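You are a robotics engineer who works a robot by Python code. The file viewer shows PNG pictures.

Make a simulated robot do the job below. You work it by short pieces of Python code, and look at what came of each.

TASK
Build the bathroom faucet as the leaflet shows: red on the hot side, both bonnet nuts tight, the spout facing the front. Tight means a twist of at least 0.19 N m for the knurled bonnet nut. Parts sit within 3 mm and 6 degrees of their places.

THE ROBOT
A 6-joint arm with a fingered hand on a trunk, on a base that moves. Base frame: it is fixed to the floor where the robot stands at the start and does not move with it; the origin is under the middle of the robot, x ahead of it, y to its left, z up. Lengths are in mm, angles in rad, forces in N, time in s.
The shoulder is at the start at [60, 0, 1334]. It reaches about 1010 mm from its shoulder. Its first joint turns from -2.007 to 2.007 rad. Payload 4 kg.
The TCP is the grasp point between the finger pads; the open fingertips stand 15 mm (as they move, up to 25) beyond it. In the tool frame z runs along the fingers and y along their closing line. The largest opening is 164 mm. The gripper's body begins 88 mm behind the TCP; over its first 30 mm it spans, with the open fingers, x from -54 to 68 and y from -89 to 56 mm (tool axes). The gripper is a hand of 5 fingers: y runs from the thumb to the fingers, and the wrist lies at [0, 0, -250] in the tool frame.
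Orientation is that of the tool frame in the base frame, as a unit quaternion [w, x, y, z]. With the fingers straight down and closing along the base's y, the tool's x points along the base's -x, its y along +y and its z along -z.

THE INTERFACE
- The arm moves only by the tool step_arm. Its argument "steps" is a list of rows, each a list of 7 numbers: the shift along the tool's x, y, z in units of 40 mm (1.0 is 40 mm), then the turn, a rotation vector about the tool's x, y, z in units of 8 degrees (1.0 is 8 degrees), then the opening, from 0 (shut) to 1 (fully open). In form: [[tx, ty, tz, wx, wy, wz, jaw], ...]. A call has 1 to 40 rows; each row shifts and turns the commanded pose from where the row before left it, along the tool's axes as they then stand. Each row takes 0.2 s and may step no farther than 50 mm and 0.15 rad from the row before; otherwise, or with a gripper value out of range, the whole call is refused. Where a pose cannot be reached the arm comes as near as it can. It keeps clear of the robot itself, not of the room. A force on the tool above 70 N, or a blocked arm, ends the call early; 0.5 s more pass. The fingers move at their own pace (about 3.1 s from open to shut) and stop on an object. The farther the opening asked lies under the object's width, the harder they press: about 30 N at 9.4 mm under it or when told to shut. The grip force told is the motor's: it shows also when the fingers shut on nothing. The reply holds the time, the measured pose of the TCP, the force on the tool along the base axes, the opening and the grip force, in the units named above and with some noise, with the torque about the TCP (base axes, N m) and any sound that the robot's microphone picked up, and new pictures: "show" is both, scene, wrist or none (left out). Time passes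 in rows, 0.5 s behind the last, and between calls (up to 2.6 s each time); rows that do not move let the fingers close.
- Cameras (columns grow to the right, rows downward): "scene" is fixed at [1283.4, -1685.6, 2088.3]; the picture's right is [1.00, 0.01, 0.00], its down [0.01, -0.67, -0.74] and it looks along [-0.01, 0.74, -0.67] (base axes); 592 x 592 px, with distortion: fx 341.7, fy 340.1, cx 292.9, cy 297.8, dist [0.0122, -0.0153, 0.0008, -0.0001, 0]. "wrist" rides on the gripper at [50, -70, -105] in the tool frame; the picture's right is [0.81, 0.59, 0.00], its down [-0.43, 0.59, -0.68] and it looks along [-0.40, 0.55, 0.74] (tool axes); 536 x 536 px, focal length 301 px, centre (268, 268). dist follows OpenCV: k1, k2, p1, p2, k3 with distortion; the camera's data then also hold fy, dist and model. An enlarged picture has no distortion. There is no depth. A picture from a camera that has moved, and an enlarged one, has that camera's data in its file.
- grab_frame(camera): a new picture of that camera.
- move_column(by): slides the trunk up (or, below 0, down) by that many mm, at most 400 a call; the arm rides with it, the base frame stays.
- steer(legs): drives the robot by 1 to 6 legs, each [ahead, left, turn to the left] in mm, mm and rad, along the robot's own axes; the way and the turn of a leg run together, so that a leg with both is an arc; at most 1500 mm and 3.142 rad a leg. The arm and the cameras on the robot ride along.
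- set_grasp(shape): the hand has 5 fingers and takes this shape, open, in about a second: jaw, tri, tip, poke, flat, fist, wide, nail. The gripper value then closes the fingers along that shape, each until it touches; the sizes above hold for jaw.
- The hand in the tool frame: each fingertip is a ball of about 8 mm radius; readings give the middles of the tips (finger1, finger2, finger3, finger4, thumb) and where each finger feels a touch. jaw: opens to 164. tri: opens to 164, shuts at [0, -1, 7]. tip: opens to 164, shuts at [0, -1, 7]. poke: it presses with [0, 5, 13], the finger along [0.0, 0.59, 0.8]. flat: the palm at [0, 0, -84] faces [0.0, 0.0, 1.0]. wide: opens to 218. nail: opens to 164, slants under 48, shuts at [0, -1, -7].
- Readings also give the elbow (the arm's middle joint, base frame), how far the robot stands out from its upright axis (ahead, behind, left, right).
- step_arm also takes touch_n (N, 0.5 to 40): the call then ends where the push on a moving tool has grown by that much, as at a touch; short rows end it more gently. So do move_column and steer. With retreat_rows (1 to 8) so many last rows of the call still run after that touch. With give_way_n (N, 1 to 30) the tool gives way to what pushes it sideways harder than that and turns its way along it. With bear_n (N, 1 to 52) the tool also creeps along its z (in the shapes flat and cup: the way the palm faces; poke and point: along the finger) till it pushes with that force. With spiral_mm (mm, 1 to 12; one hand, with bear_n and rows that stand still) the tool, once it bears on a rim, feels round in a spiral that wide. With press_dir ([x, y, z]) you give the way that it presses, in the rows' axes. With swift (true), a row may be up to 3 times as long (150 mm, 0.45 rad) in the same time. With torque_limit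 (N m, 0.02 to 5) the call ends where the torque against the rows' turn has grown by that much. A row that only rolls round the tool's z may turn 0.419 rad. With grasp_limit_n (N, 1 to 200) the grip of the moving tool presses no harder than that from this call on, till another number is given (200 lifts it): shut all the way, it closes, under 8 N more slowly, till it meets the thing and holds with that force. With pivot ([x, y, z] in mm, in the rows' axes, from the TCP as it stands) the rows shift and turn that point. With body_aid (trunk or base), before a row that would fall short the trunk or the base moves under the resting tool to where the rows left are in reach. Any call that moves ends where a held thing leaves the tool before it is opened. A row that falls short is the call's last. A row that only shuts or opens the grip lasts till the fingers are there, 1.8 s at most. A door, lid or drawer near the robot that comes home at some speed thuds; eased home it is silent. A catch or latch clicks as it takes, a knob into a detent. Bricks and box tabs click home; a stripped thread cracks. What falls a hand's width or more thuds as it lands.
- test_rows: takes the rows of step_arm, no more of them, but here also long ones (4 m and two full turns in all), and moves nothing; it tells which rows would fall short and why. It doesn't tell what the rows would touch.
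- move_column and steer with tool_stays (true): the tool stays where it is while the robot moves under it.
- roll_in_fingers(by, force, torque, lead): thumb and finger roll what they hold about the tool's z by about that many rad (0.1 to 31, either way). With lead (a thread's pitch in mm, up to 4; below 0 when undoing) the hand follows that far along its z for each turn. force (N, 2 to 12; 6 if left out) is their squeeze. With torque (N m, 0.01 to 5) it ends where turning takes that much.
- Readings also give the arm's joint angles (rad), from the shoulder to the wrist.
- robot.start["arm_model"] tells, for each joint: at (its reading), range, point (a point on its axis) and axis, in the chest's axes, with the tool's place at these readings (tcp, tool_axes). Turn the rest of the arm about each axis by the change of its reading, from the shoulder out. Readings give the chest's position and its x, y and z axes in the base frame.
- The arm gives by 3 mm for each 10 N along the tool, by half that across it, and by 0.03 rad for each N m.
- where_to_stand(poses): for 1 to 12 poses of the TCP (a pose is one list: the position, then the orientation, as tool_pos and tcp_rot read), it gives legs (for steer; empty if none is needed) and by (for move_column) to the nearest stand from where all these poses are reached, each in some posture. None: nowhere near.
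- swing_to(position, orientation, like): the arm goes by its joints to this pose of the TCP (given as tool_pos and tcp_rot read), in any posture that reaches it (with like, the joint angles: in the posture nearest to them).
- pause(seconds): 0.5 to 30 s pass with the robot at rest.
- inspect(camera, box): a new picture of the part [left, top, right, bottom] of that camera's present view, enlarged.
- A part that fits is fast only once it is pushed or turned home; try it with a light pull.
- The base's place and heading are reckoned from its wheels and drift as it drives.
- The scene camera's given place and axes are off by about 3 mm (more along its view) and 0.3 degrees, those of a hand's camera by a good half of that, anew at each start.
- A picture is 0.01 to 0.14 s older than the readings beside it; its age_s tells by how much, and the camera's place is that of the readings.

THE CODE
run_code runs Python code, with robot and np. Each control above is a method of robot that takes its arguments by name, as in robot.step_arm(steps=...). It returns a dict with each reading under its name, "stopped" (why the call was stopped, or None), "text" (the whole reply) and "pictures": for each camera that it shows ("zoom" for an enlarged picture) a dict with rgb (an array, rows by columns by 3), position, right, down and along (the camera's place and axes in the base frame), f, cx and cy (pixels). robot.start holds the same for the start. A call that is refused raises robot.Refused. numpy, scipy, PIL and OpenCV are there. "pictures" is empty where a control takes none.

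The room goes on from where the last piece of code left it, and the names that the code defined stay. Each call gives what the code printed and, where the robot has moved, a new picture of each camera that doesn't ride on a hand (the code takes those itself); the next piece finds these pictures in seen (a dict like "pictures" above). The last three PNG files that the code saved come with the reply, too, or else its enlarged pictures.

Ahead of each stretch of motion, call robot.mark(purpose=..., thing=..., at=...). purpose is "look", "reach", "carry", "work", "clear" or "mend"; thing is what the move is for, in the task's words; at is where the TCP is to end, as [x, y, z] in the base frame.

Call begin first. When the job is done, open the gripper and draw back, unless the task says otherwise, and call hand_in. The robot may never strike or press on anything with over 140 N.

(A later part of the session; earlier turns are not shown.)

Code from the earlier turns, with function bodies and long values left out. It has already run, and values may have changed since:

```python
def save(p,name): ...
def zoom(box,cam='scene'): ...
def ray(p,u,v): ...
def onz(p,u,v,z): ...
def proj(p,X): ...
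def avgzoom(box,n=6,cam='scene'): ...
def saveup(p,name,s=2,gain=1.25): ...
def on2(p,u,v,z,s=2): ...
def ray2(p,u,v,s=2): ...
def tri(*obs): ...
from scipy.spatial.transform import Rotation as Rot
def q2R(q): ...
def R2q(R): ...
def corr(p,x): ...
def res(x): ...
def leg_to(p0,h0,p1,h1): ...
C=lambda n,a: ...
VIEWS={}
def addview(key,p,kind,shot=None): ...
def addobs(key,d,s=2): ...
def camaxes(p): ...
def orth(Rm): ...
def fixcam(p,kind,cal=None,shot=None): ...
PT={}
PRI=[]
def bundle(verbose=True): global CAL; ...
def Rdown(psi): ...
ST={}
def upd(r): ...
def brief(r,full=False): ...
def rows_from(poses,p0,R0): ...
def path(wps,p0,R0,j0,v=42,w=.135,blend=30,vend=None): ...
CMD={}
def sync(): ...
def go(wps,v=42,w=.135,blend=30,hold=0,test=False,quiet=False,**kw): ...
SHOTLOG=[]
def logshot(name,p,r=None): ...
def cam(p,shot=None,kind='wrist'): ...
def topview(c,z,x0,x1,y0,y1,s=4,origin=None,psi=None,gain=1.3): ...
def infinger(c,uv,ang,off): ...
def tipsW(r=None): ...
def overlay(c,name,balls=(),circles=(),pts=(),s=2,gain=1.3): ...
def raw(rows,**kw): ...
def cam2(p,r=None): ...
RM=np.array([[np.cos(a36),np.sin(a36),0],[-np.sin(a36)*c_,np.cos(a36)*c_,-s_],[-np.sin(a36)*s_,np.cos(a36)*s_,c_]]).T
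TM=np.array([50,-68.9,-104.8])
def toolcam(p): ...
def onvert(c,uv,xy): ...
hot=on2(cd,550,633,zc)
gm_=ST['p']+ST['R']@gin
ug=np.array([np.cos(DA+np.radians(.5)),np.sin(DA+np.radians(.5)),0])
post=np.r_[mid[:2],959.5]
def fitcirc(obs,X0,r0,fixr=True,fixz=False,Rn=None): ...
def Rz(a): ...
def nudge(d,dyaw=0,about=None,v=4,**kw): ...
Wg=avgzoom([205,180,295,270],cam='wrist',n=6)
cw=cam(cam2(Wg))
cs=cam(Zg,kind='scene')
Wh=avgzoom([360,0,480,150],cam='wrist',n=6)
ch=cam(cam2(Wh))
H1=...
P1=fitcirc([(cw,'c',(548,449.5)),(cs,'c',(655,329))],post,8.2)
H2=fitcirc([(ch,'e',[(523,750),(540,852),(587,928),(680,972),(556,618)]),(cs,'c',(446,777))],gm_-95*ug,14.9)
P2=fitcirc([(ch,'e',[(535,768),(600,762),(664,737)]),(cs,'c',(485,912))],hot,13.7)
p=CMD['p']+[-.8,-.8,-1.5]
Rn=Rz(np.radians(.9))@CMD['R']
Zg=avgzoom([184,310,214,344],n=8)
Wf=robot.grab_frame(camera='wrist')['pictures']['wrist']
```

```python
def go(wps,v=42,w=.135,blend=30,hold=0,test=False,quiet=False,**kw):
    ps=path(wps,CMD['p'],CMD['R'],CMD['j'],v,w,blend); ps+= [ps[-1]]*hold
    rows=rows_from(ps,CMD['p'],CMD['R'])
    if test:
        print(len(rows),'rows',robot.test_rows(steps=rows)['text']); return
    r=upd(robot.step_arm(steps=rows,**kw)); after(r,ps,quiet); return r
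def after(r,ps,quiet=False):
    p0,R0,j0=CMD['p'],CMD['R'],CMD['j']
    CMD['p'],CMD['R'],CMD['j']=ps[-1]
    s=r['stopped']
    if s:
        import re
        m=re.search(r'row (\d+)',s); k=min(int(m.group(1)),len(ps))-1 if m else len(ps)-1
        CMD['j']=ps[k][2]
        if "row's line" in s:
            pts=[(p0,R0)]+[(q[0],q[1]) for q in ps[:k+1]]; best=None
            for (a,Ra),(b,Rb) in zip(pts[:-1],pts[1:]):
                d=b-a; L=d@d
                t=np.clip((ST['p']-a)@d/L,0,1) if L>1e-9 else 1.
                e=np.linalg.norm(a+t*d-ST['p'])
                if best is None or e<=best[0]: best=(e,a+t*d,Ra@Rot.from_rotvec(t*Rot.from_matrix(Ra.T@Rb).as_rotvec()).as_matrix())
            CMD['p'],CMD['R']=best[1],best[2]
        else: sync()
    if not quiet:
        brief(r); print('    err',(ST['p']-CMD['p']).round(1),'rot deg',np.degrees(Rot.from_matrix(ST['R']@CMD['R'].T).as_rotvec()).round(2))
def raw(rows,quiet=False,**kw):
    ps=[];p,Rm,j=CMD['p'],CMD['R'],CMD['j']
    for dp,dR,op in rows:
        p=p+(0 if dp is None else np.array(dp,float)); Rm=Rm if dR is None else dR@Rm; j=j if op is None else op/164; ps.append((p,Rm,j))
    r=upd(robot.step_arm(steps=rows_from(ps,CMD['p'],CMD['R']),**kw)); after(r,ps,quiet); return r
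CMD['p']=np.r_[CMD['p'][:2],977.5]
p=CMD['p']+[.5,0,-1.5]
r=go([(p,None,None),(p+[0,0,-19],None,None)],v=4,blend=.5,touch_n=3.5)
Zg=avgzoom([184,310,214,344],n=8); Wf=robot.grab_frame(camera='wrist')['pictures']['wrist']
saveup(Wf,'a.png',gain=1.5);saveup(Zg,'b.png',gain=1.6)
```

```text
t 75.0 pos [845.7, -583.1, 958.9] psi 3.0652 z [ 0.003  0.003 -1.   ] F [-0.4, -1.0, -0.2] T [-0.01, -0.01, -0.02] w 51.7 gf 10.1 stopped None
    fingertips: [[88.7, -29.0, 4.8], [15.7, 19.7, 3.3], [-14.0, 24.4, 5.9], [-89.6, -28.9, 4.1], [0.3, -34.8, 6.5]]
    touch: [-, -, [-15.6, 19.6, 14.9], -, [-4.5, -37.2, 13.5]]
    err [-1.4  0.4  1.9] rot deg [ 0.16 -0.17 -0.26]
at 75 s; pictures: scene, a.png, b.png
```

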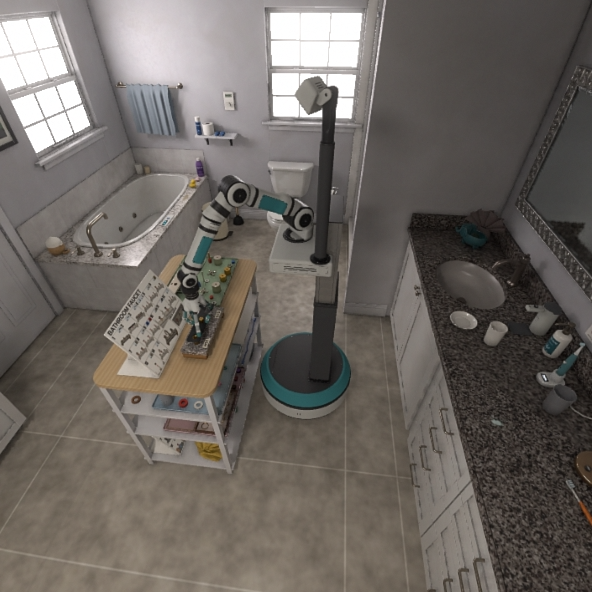

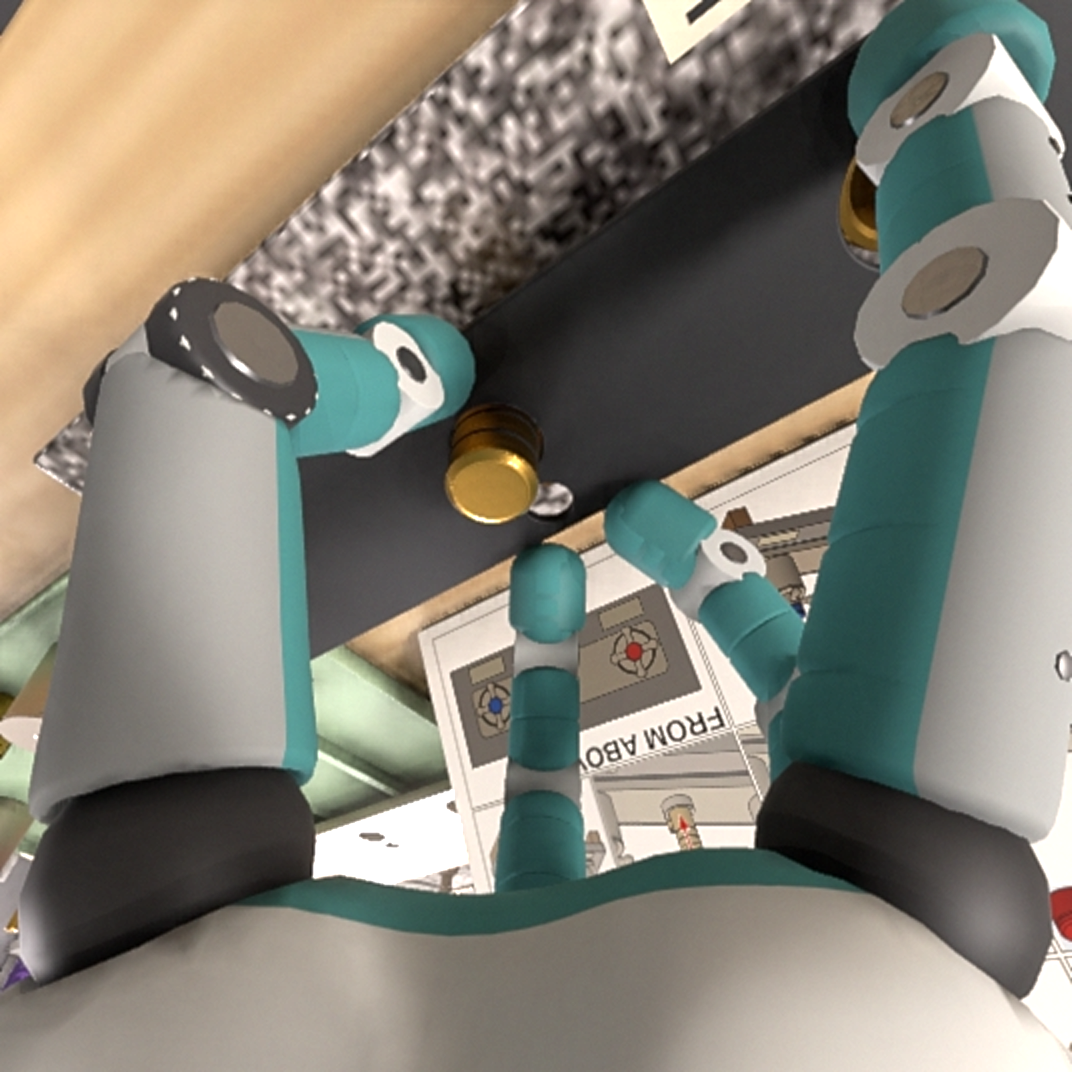

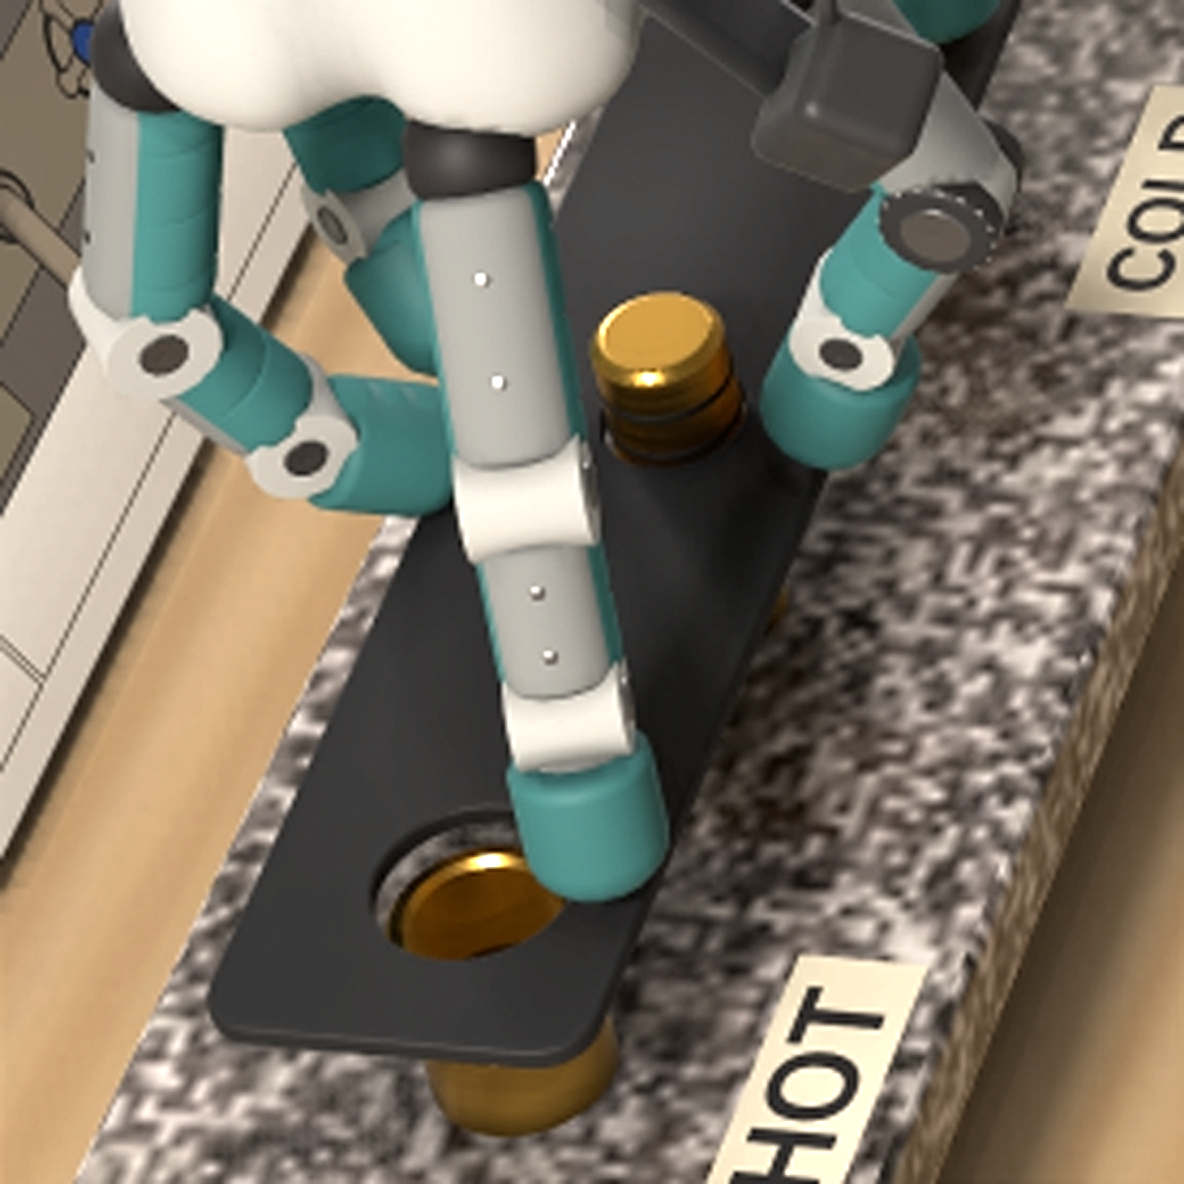

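```python
r=go([(CMD['p']+[.3,.5,-10],None,None)],v=3,touch_n=3.5)
Zg=avgzoom([182,300,226,344],n=6); Wf=robot.grab_frame(camera='wrist')['pictures']['wrist']
saveup(Wf,'a.png',gain=1.5);saveup(Zg,'b.png',gain=1.6)
```

```text
t 76.5 pos [847.9, -582.5, 947.9] psi 3.0652 z [ 0.003  0.003 -1.   ] F [-0.7, 0.0, -0.9] T [-0.01, 0.03, 0.03] w 51.7 gf 9.7 stopped None
    fingertips: [[88.7, -29.0, 4.8], [15.7, 19.7, 3.3], [-14.0, 24.4, 5.9], [-89.6, -28.9, 4.1], [0.3, -34.8, 6.5]]
    touch: [-, -, [-15.9, 21.0, 14.2], -, [-4.4, -37.2, 14.2]]
    err [0.5 0.5 0.9] rot deg [ 0.16 -0.17 -0.26]
at 77 s; pictures: scene, a.png, b.png
```

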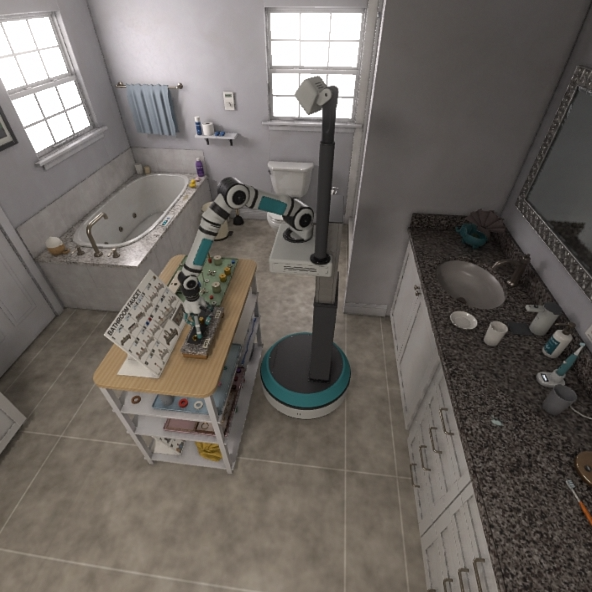

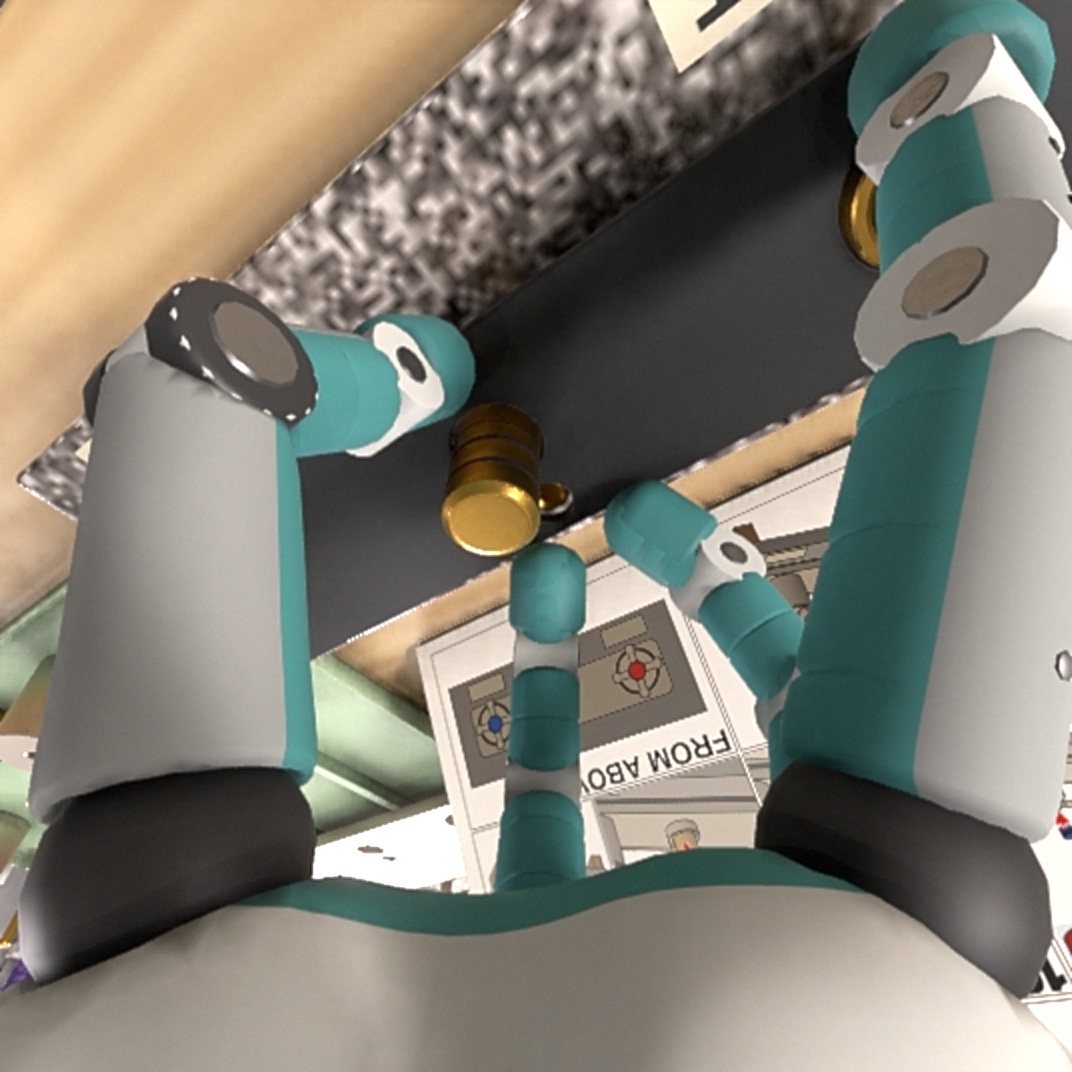

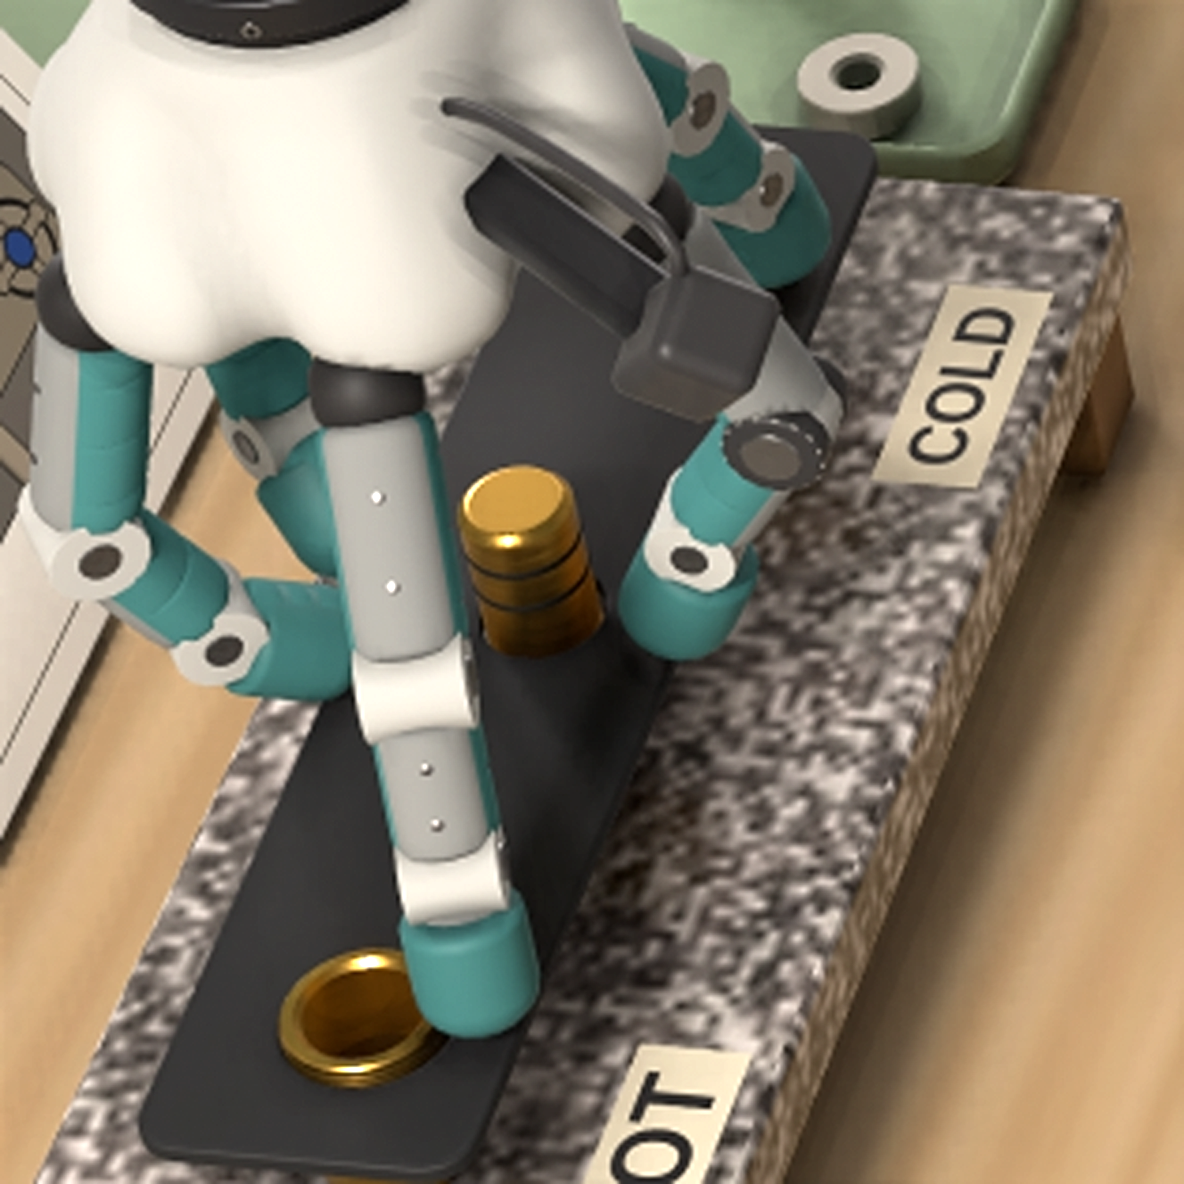

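```python
r=go([(CMD['p']+[0,0,-12],None,None)],v=3,touch_n=3)
Zg=avgzoom([182,300,226,344],n=6); Wf=robot.grab_frame(camera='wrist')['pictures']['wrist']
saveup(Wf,'a.png',gain=1.5);saveup(Zg,'b.png',gain=1.6)
```

```text
t 77.9 pos [848.0, -581.9, 944.4] psi 3.0666 z [ 0.002  0.004 -1.   ] F [1.0, -0.7, -0.4] T [0.05, -0.04, -0.08] w 51.6 gf 10.4 stopped stopped in row 4: the force on the tool changed by as much as was asked; the commanded pose now lies on the row's line, as far along as the tool got
    fingertips: [[88.7, -29.0, 4.8], [15.7, 19.7, 3.3], [-13.4, 24.0, 6.5], [-89.1, -30.4, 5.2], [0.3, -34.8, 6.5]]
    touch: [-, -, [-16.0, 20.9, 15.1], [-91.7, -25.7, 8.5], [-4.8, -37.7, 14.1]]
    stopped in row 4: the force on the tool changed by as much as was asked; the commanded pose now lies on the row's line, as far along as the tool got
    err [0.6 1.1 0. ] rot deg [ 0.24 -0.09 -0.18]
at 78 s; pictures: scene, a.png, b.png
```

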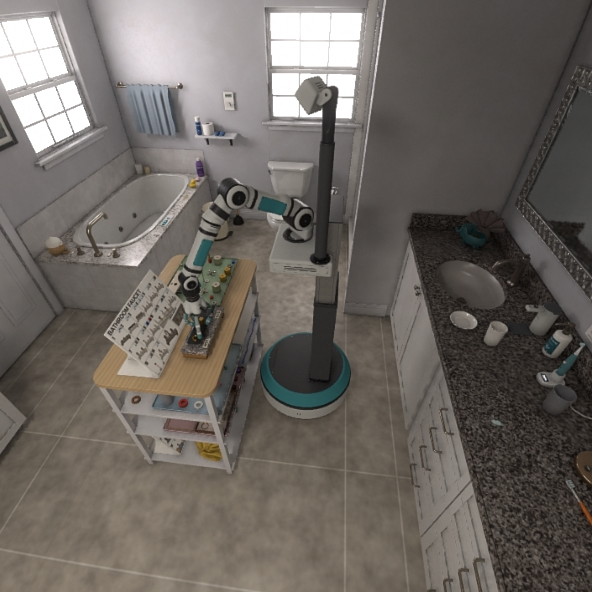

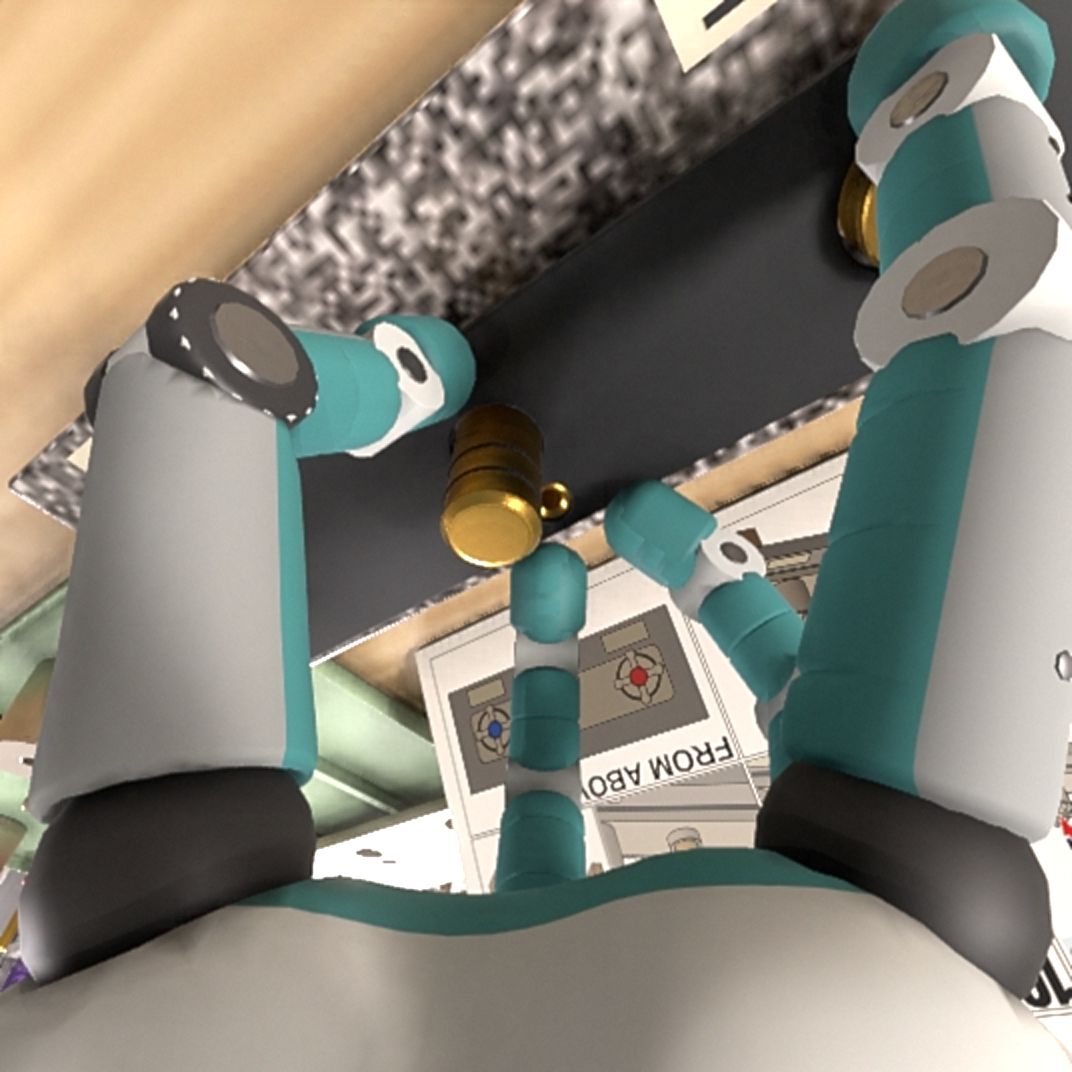

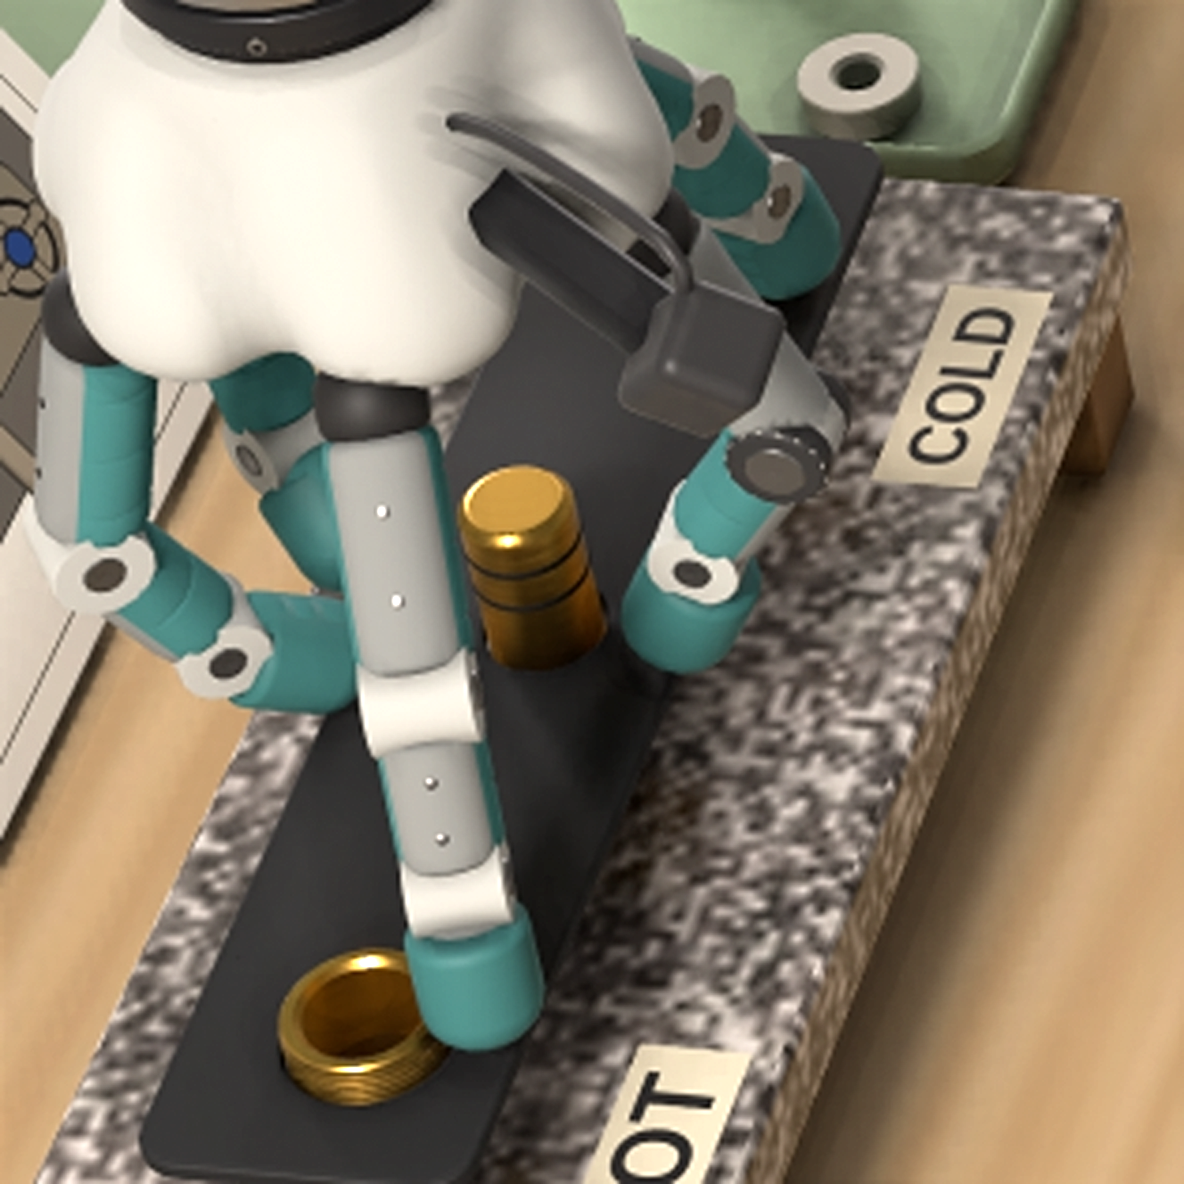

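```python
r=raw([(None,None,0)]*5,grasp_limit_n=3)
if not r['stopped']:
    r=go([(CMD['p']+[0,-.5,-24],None,None)],v=5,touch_n=3.5)
Zg=avgzoom([182,300,226,344],n=6); Wf=robot.grab_frame(camera='wrist')['pictures']['wrist']
saveup(Wf,'a.png',gain=1.5);saveup(Zg,'b.png',gain=1.6)
```

```text
t 79.3 pos [847.6, -582.0, 944.3] psi 3.0681 z [ 0.     0.003 -1.   ] F [-0.5, -0.4, -0.8] T [-0.02, 0.0, 0.03] w 53.0 gf 2.7 stopped None
    mean force: [-0.03, -1.05, -0.02]
    fingertips: [[99.3, -32.5, -0.2], [18.5, 25.1, 5.6], [-13.9, 22.8, 6.3], [-98.4, -31.6, 0.4], [0.1, -36.7, 5.9]]
    touch: [-, -, [-16.3, 18.9, 15.1], -, [-5.2, -38.2, 15.4]]
    err [ 0.2  1.  -0.1] rot deg [ 0.16 -0.01 -0.1 ]
t 80.7 pos [848.3, -582.1, 931.6] psi 3.0681 z [ 0.003  0.003 -1.   ] F [0.6, -0.4, 0.2] T [0.02, 0.04, -0.1] w 50.0 gf 2.6 stopped stopped in row 5: the held thing left the tool; the commanded pose is now the measured one
    fingertips: [[102.9, -33.0, -2.2], [18.5, 25.1, 5.6], [-13.7, 19.7, 5.1], [-102.3, -33.6, -3.4], [0.1, -34.4, 5.3]]
    touch: [-, -, -, [-98.8, -26.4, -3.6], -]
    stopped in row 5: the held thing left the tool; the commanded pose is now the measured one
    err [0. 0. 0.] rot deg [0. 0. 0.]
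at 82 s; pictures: scene, a.png, b.png
```

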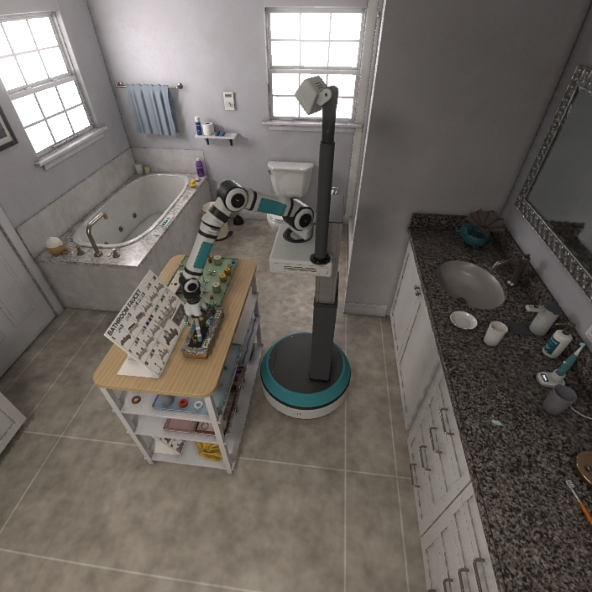

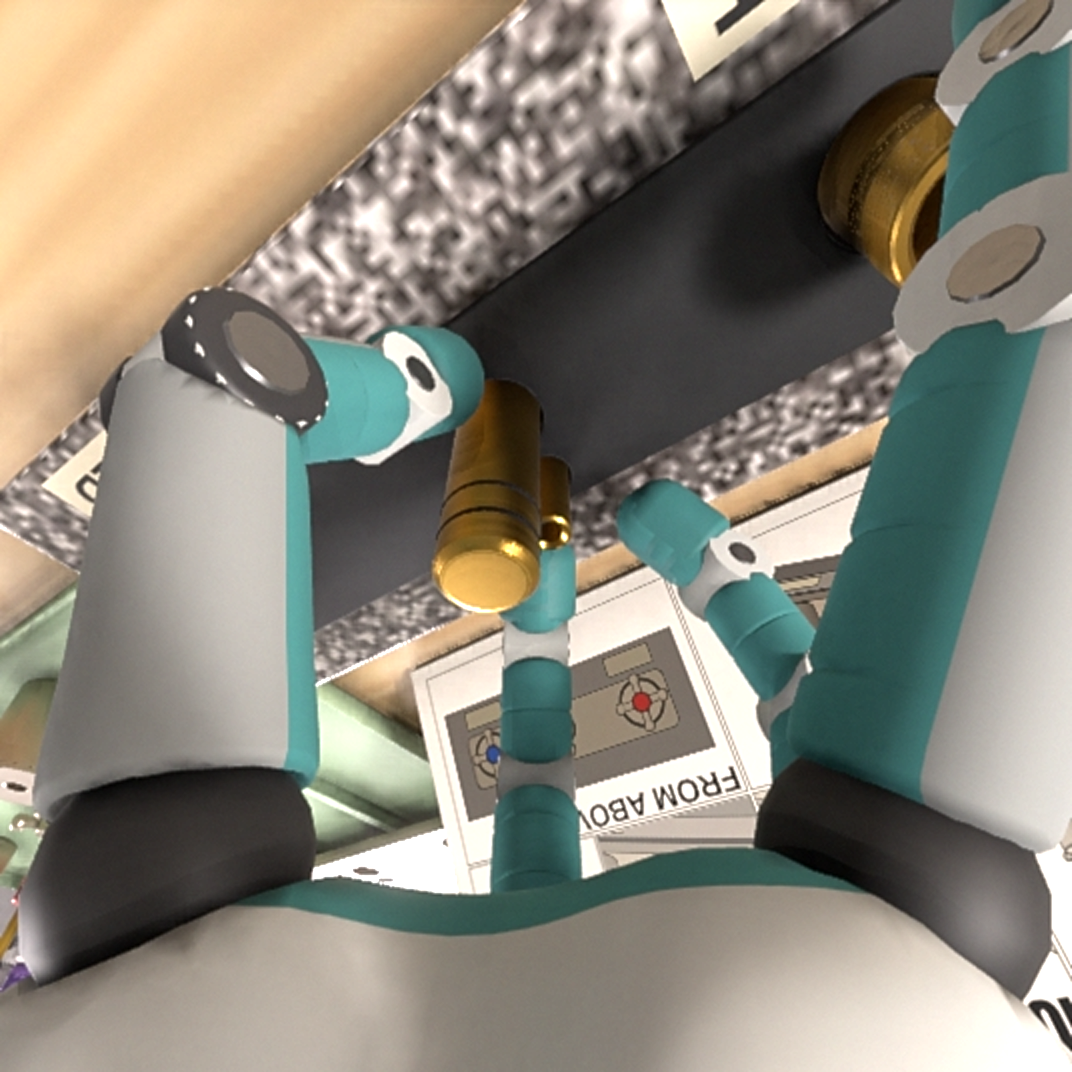

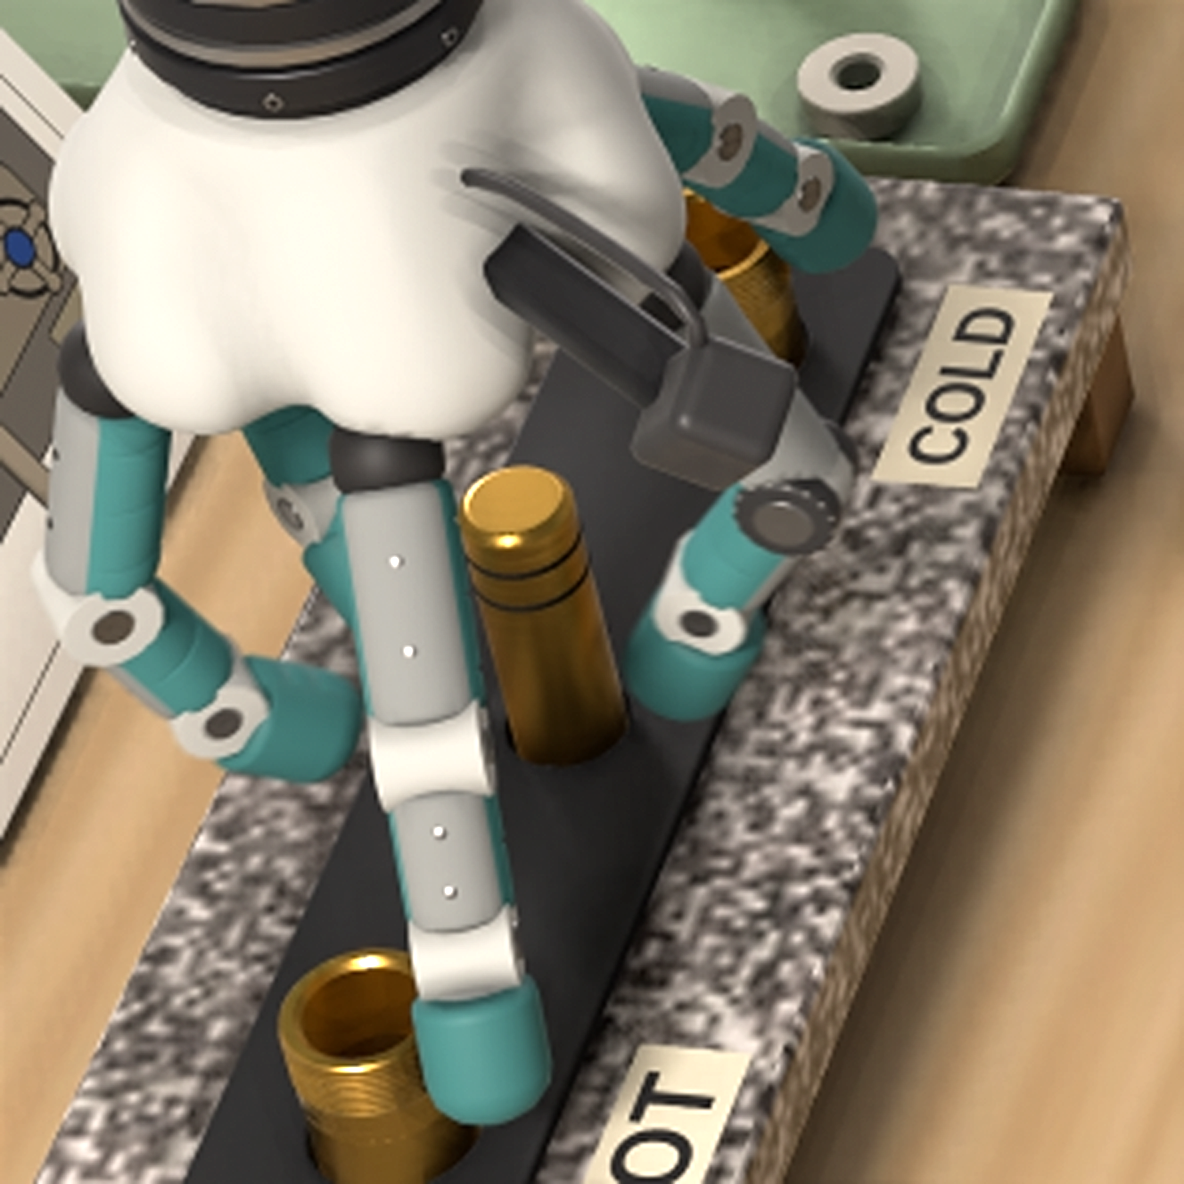

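```python
robot.mark(purpose='clear',thing='gasket',at=[848,-575,1020])
r=raw([(None,None,70)],grasp_limit_n=12,quiet=True)
r=go([(CMD['p']+[0,0,60],None,None),([848,-560,1020],None,None)],v=35,hold=1)
Wd=robot.grab_frame(camera='wrist')['pictures']['wrist']; logshot('s20',Wd); r20=r
Wd1=avgzoom([180,60,440,320],cam='wrist',n=4); saveup(Wd1,'a.png')
Zg=avgzoom([180,296,240,356],n=6); saveup(Zg,'b.png')
```

```text
t 84.2 pos [848.1, -561.1, 1020.6] psi 3.0709 z [ 0.  0. -1.] F [-0.3, 0.1, 0.1] T [-0.01, 0.02, 0.02] w 69.6 gf 0.0 stopped None
    fingertips: [[110.7, -35.6, -9.1], [24.7, 35.3, 7.6], [-25.1, 34.7, 6.9], [-109.4, -34.5, -7.8], [0.0, -43.0, 6.5]]
    err [ 0.1 -1.1  0.6] rot deg [-0.16  0.17  0.16]
s20 cam in tool [  49.2  -68.2 -104.9] axes [ 179.98   42.76 -143.99]
at 84 s; pictures: scene, a.png, b.png
```

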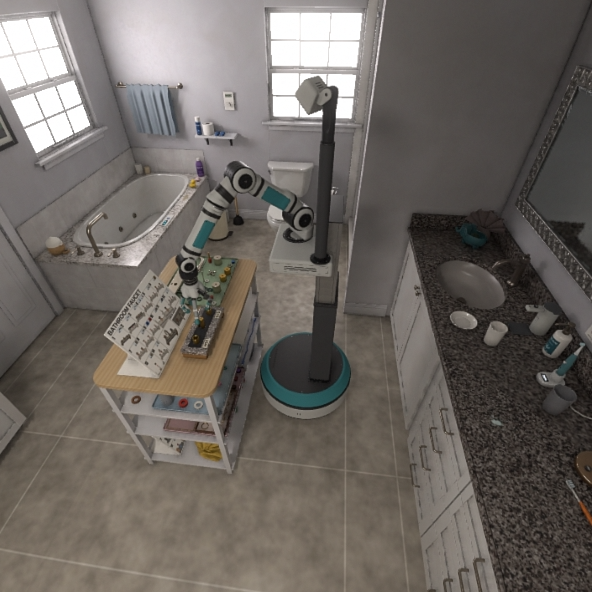

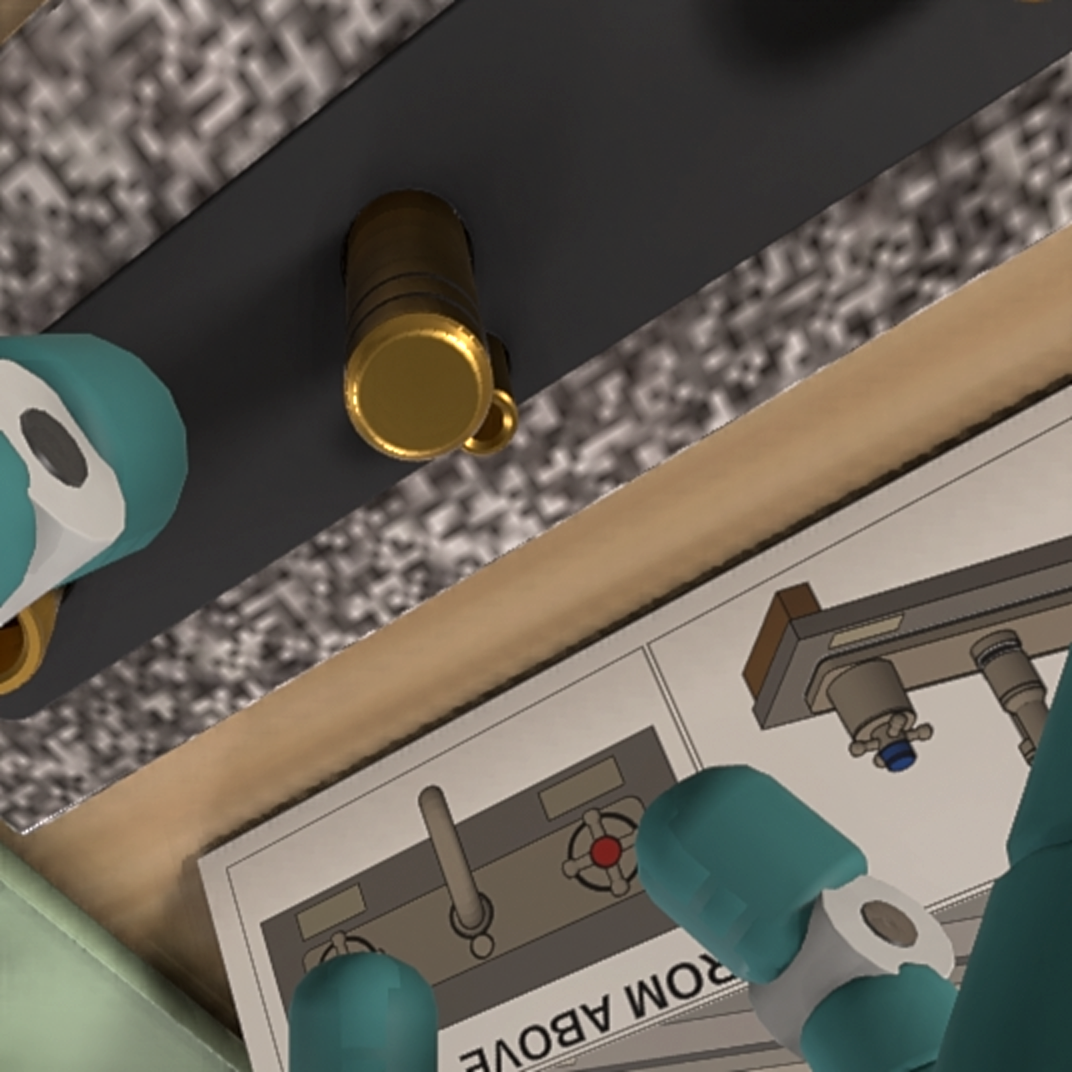

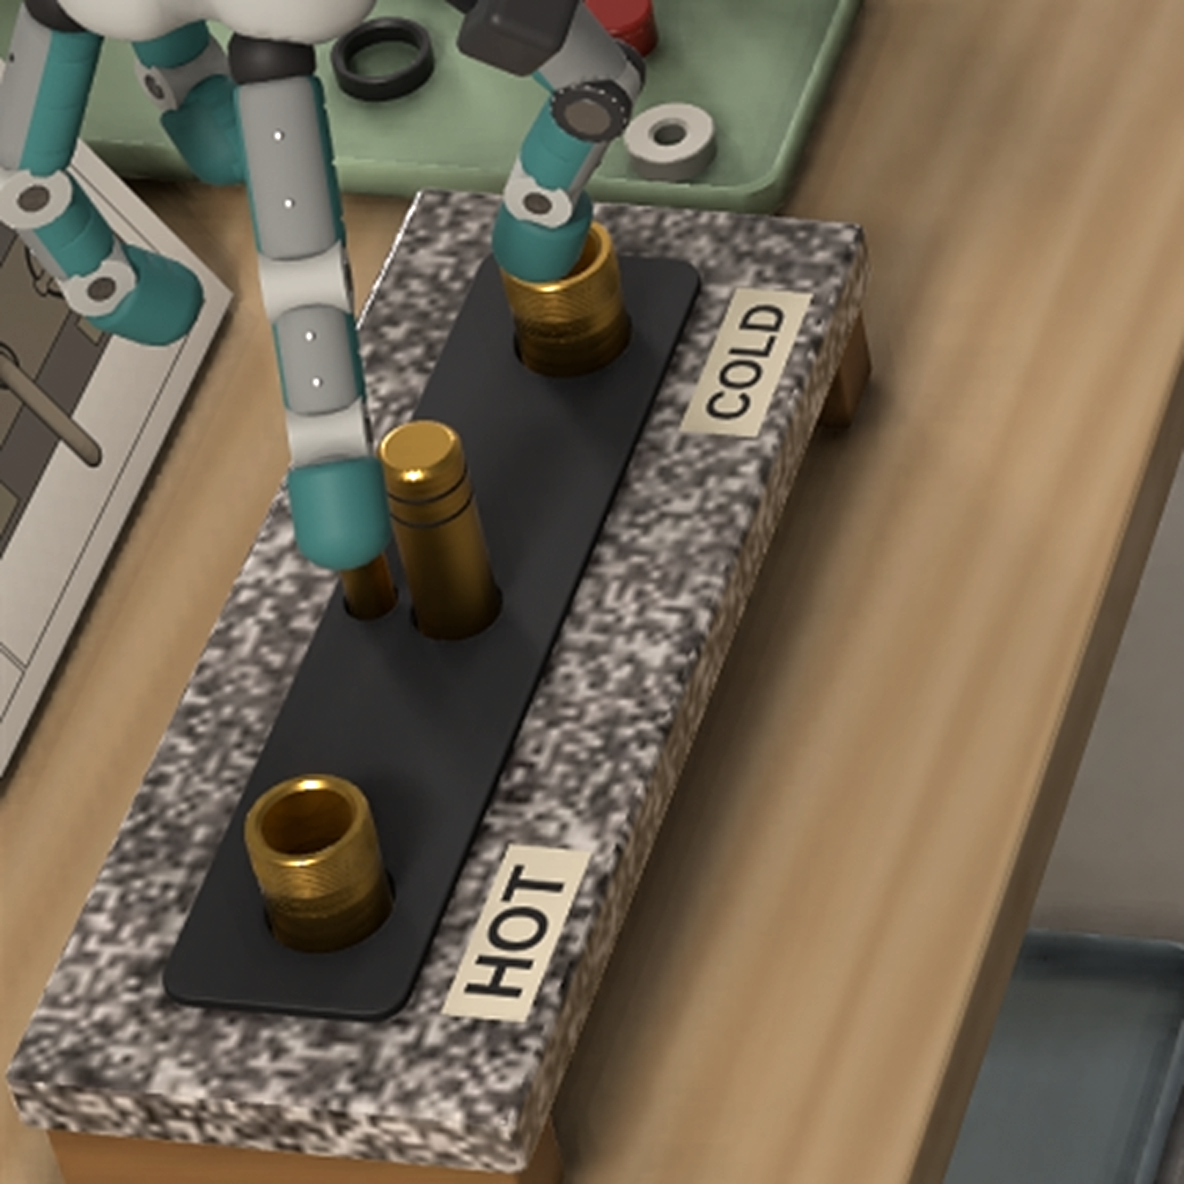

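```python
def setshot(key,name):
    _,pt,Rt,_,_=[s for s in SHOTLOG if s[0]==name][0]; p=VIEWS[key]['p']; p['position']=pt+Rt@TM; p['right'],p['down'],p['along']=(Rt@RM).T
for k,n in (('W2a','s2'),('W2b','s2'),('W2c','s2'),('W3','s3'),('Zw','s0')): setshot(k,n)
addview('Wd1',cam2(Wd1),'wrist','s20'); addobs('Wd1',dict(post=(418,392),tube=(490,422)))
addview('Zg20',Zg,'scene'); addobs('Zg20',dict(post=(421,446),hot=(307,820)))
PRI[:]=[lambda pt,cal:(pt['pl_m'][2]-874.2)/.4, lambda pt,cal:np.r_[pt['pl_c'][2]-pt['pl_h'][2],pt['pl_c'][2]-pt['pl_m'][2],pt['g_c'][2]-pt['g_h'][2],pt['wash1'][2]-pt['wash2'][2],pt['han1'][2]-pt['han2'][2],pt['nut1'][2]-pt['nut2'][2],pt['redtop'][2]-pt['bluetop'][2]]/.15]
bundle()
for n in PT: print(n,PT[n].round(1))
pa=np.arctan2(*(PT['pl_c']-PT['pl_h'])[[1,0]]); print(np.degrees(pa))
pu=np.array([np.cos(pa),np.sin(pa),0]); pv=np.array([-np.sin(pa),np.cos(pa),0])
G=PT['pl_m']+pv*5
robot.mark(purpose='reach',thing='plate',at=[float(G[0]),float(G[1]),887])
sync()
r=go([([830,-340,1010],None,None),([G[0]+25,G[1]-5,985],Rdown(pa+np.pi/2),None),([G[0],G[1],915],None,None)],v=42,blend=60,hold=1)
Wp=avgzoom([150,0,480,350],cam='wrist',n=4); logshot('s21',Wp); saveup(Wp,'a.png',gain=1.)
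Zp=avgzoom([160,265,200,305],n=6); saveup(Zp,'b.png')
```

```text
Zt rms px 0.28 []
Zd rms px 0.39 []
Zw rms px 0.35 []
W1 rms px 0.36 []
W1b rms px 0.11 []
W2a rms px 0.24 []
W2b rms px 0.35 []
W2c rms px 0.29 []
W3 rms px 0.38 []
Wd1 rms px 0.03 []
Zg20 rms px 0.38 []
scene [0.293 0.061 0.076] [1.438 0.969 0.293] he [ 0.057 -0.194  0.083] [ 0.888 -0.603 -0.272] drift [ 12.16  -14.856   0.004]
Zw [ 0.01  -0.022 -0.031] [-0.023 -0.02  -0.035]
s1 [ 0.015 -0.026  0.046] [ 0.028  0.006 -0.056]
s2 [-0.048 -0.044 -0.055] [ 0.145 -0.114 -0.152]
s20 [ 0.    -0.007 -0.002] [ 0.076  0.007 -0.023]
s3 [0.054 0.044 0.012] [-0.262  0.103  0.264]
pl_c [ 629.4 -125.6  874.2]
pl_m [ 620.1 -220.3  874.2]
pl_s [ 598.8 -218.1  874.2]
g_c [ 706.2 -133.1  867.7]
g_m [ 697.2 -227.7  868.2]
g_s [ 675.5 -225.5  867.9]
redtop [766.   16.4 927.7]
slv2 [817.9   4.  902.7]
capB [907.5  14.4 865.3]
ring [892.1 -24.2 863.5]
han2 [ 799.4 -104.1  872.4]
knob [602.5 -21.5 868.3]
nut2 [891.7 -96.8 890.3]
wash2 [ 784.6 -170.8  861.5]
wash1 [ 860.7 -359.8  861.4]
bluetop [ 745.8 -216.2  927.8]
rodtop [ 778.4 -204.3  952.1]
cold [ 867.4 -484.3  935.7]
pl_h [ 610.9 -314.1  874.2]
han1 [ 783.7 -270.3  872.4]
nut1 [ 876.1 -160.9  890.3]
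g_h [ 688.2 -322.7  867.8]
post [ 858.1 -579.4  961.1]
tube [ 836.9 -578.4  931.4]
84.3814303348516
t 87.4 pos [615.0, -219.5, 917.1] psi 3.0440 z [ 0.001  0.001 -1.   ] F [-0.9, -0.9, -0.4] T [0.03, -0.05, -0.02] w 69.6 gf 0.1 stopped None
    fingertips: [[110.7, -35.6, -9.1], [24.7, 35.3, 7.6], [-25.1, 34.7, 6.9], [-109.4, -34.5, -7.8], [0.0, -43.0, 6.5]]
    err [-0.1  0.3  2.1] rot deg [ 0.08 -0.08  0.03]
s21 cam in tool [  49.   -68.5 -103.4] axes [-179.82   42.47 -144.11]
at 87 s; pictures: scene, a.png, b.png
```

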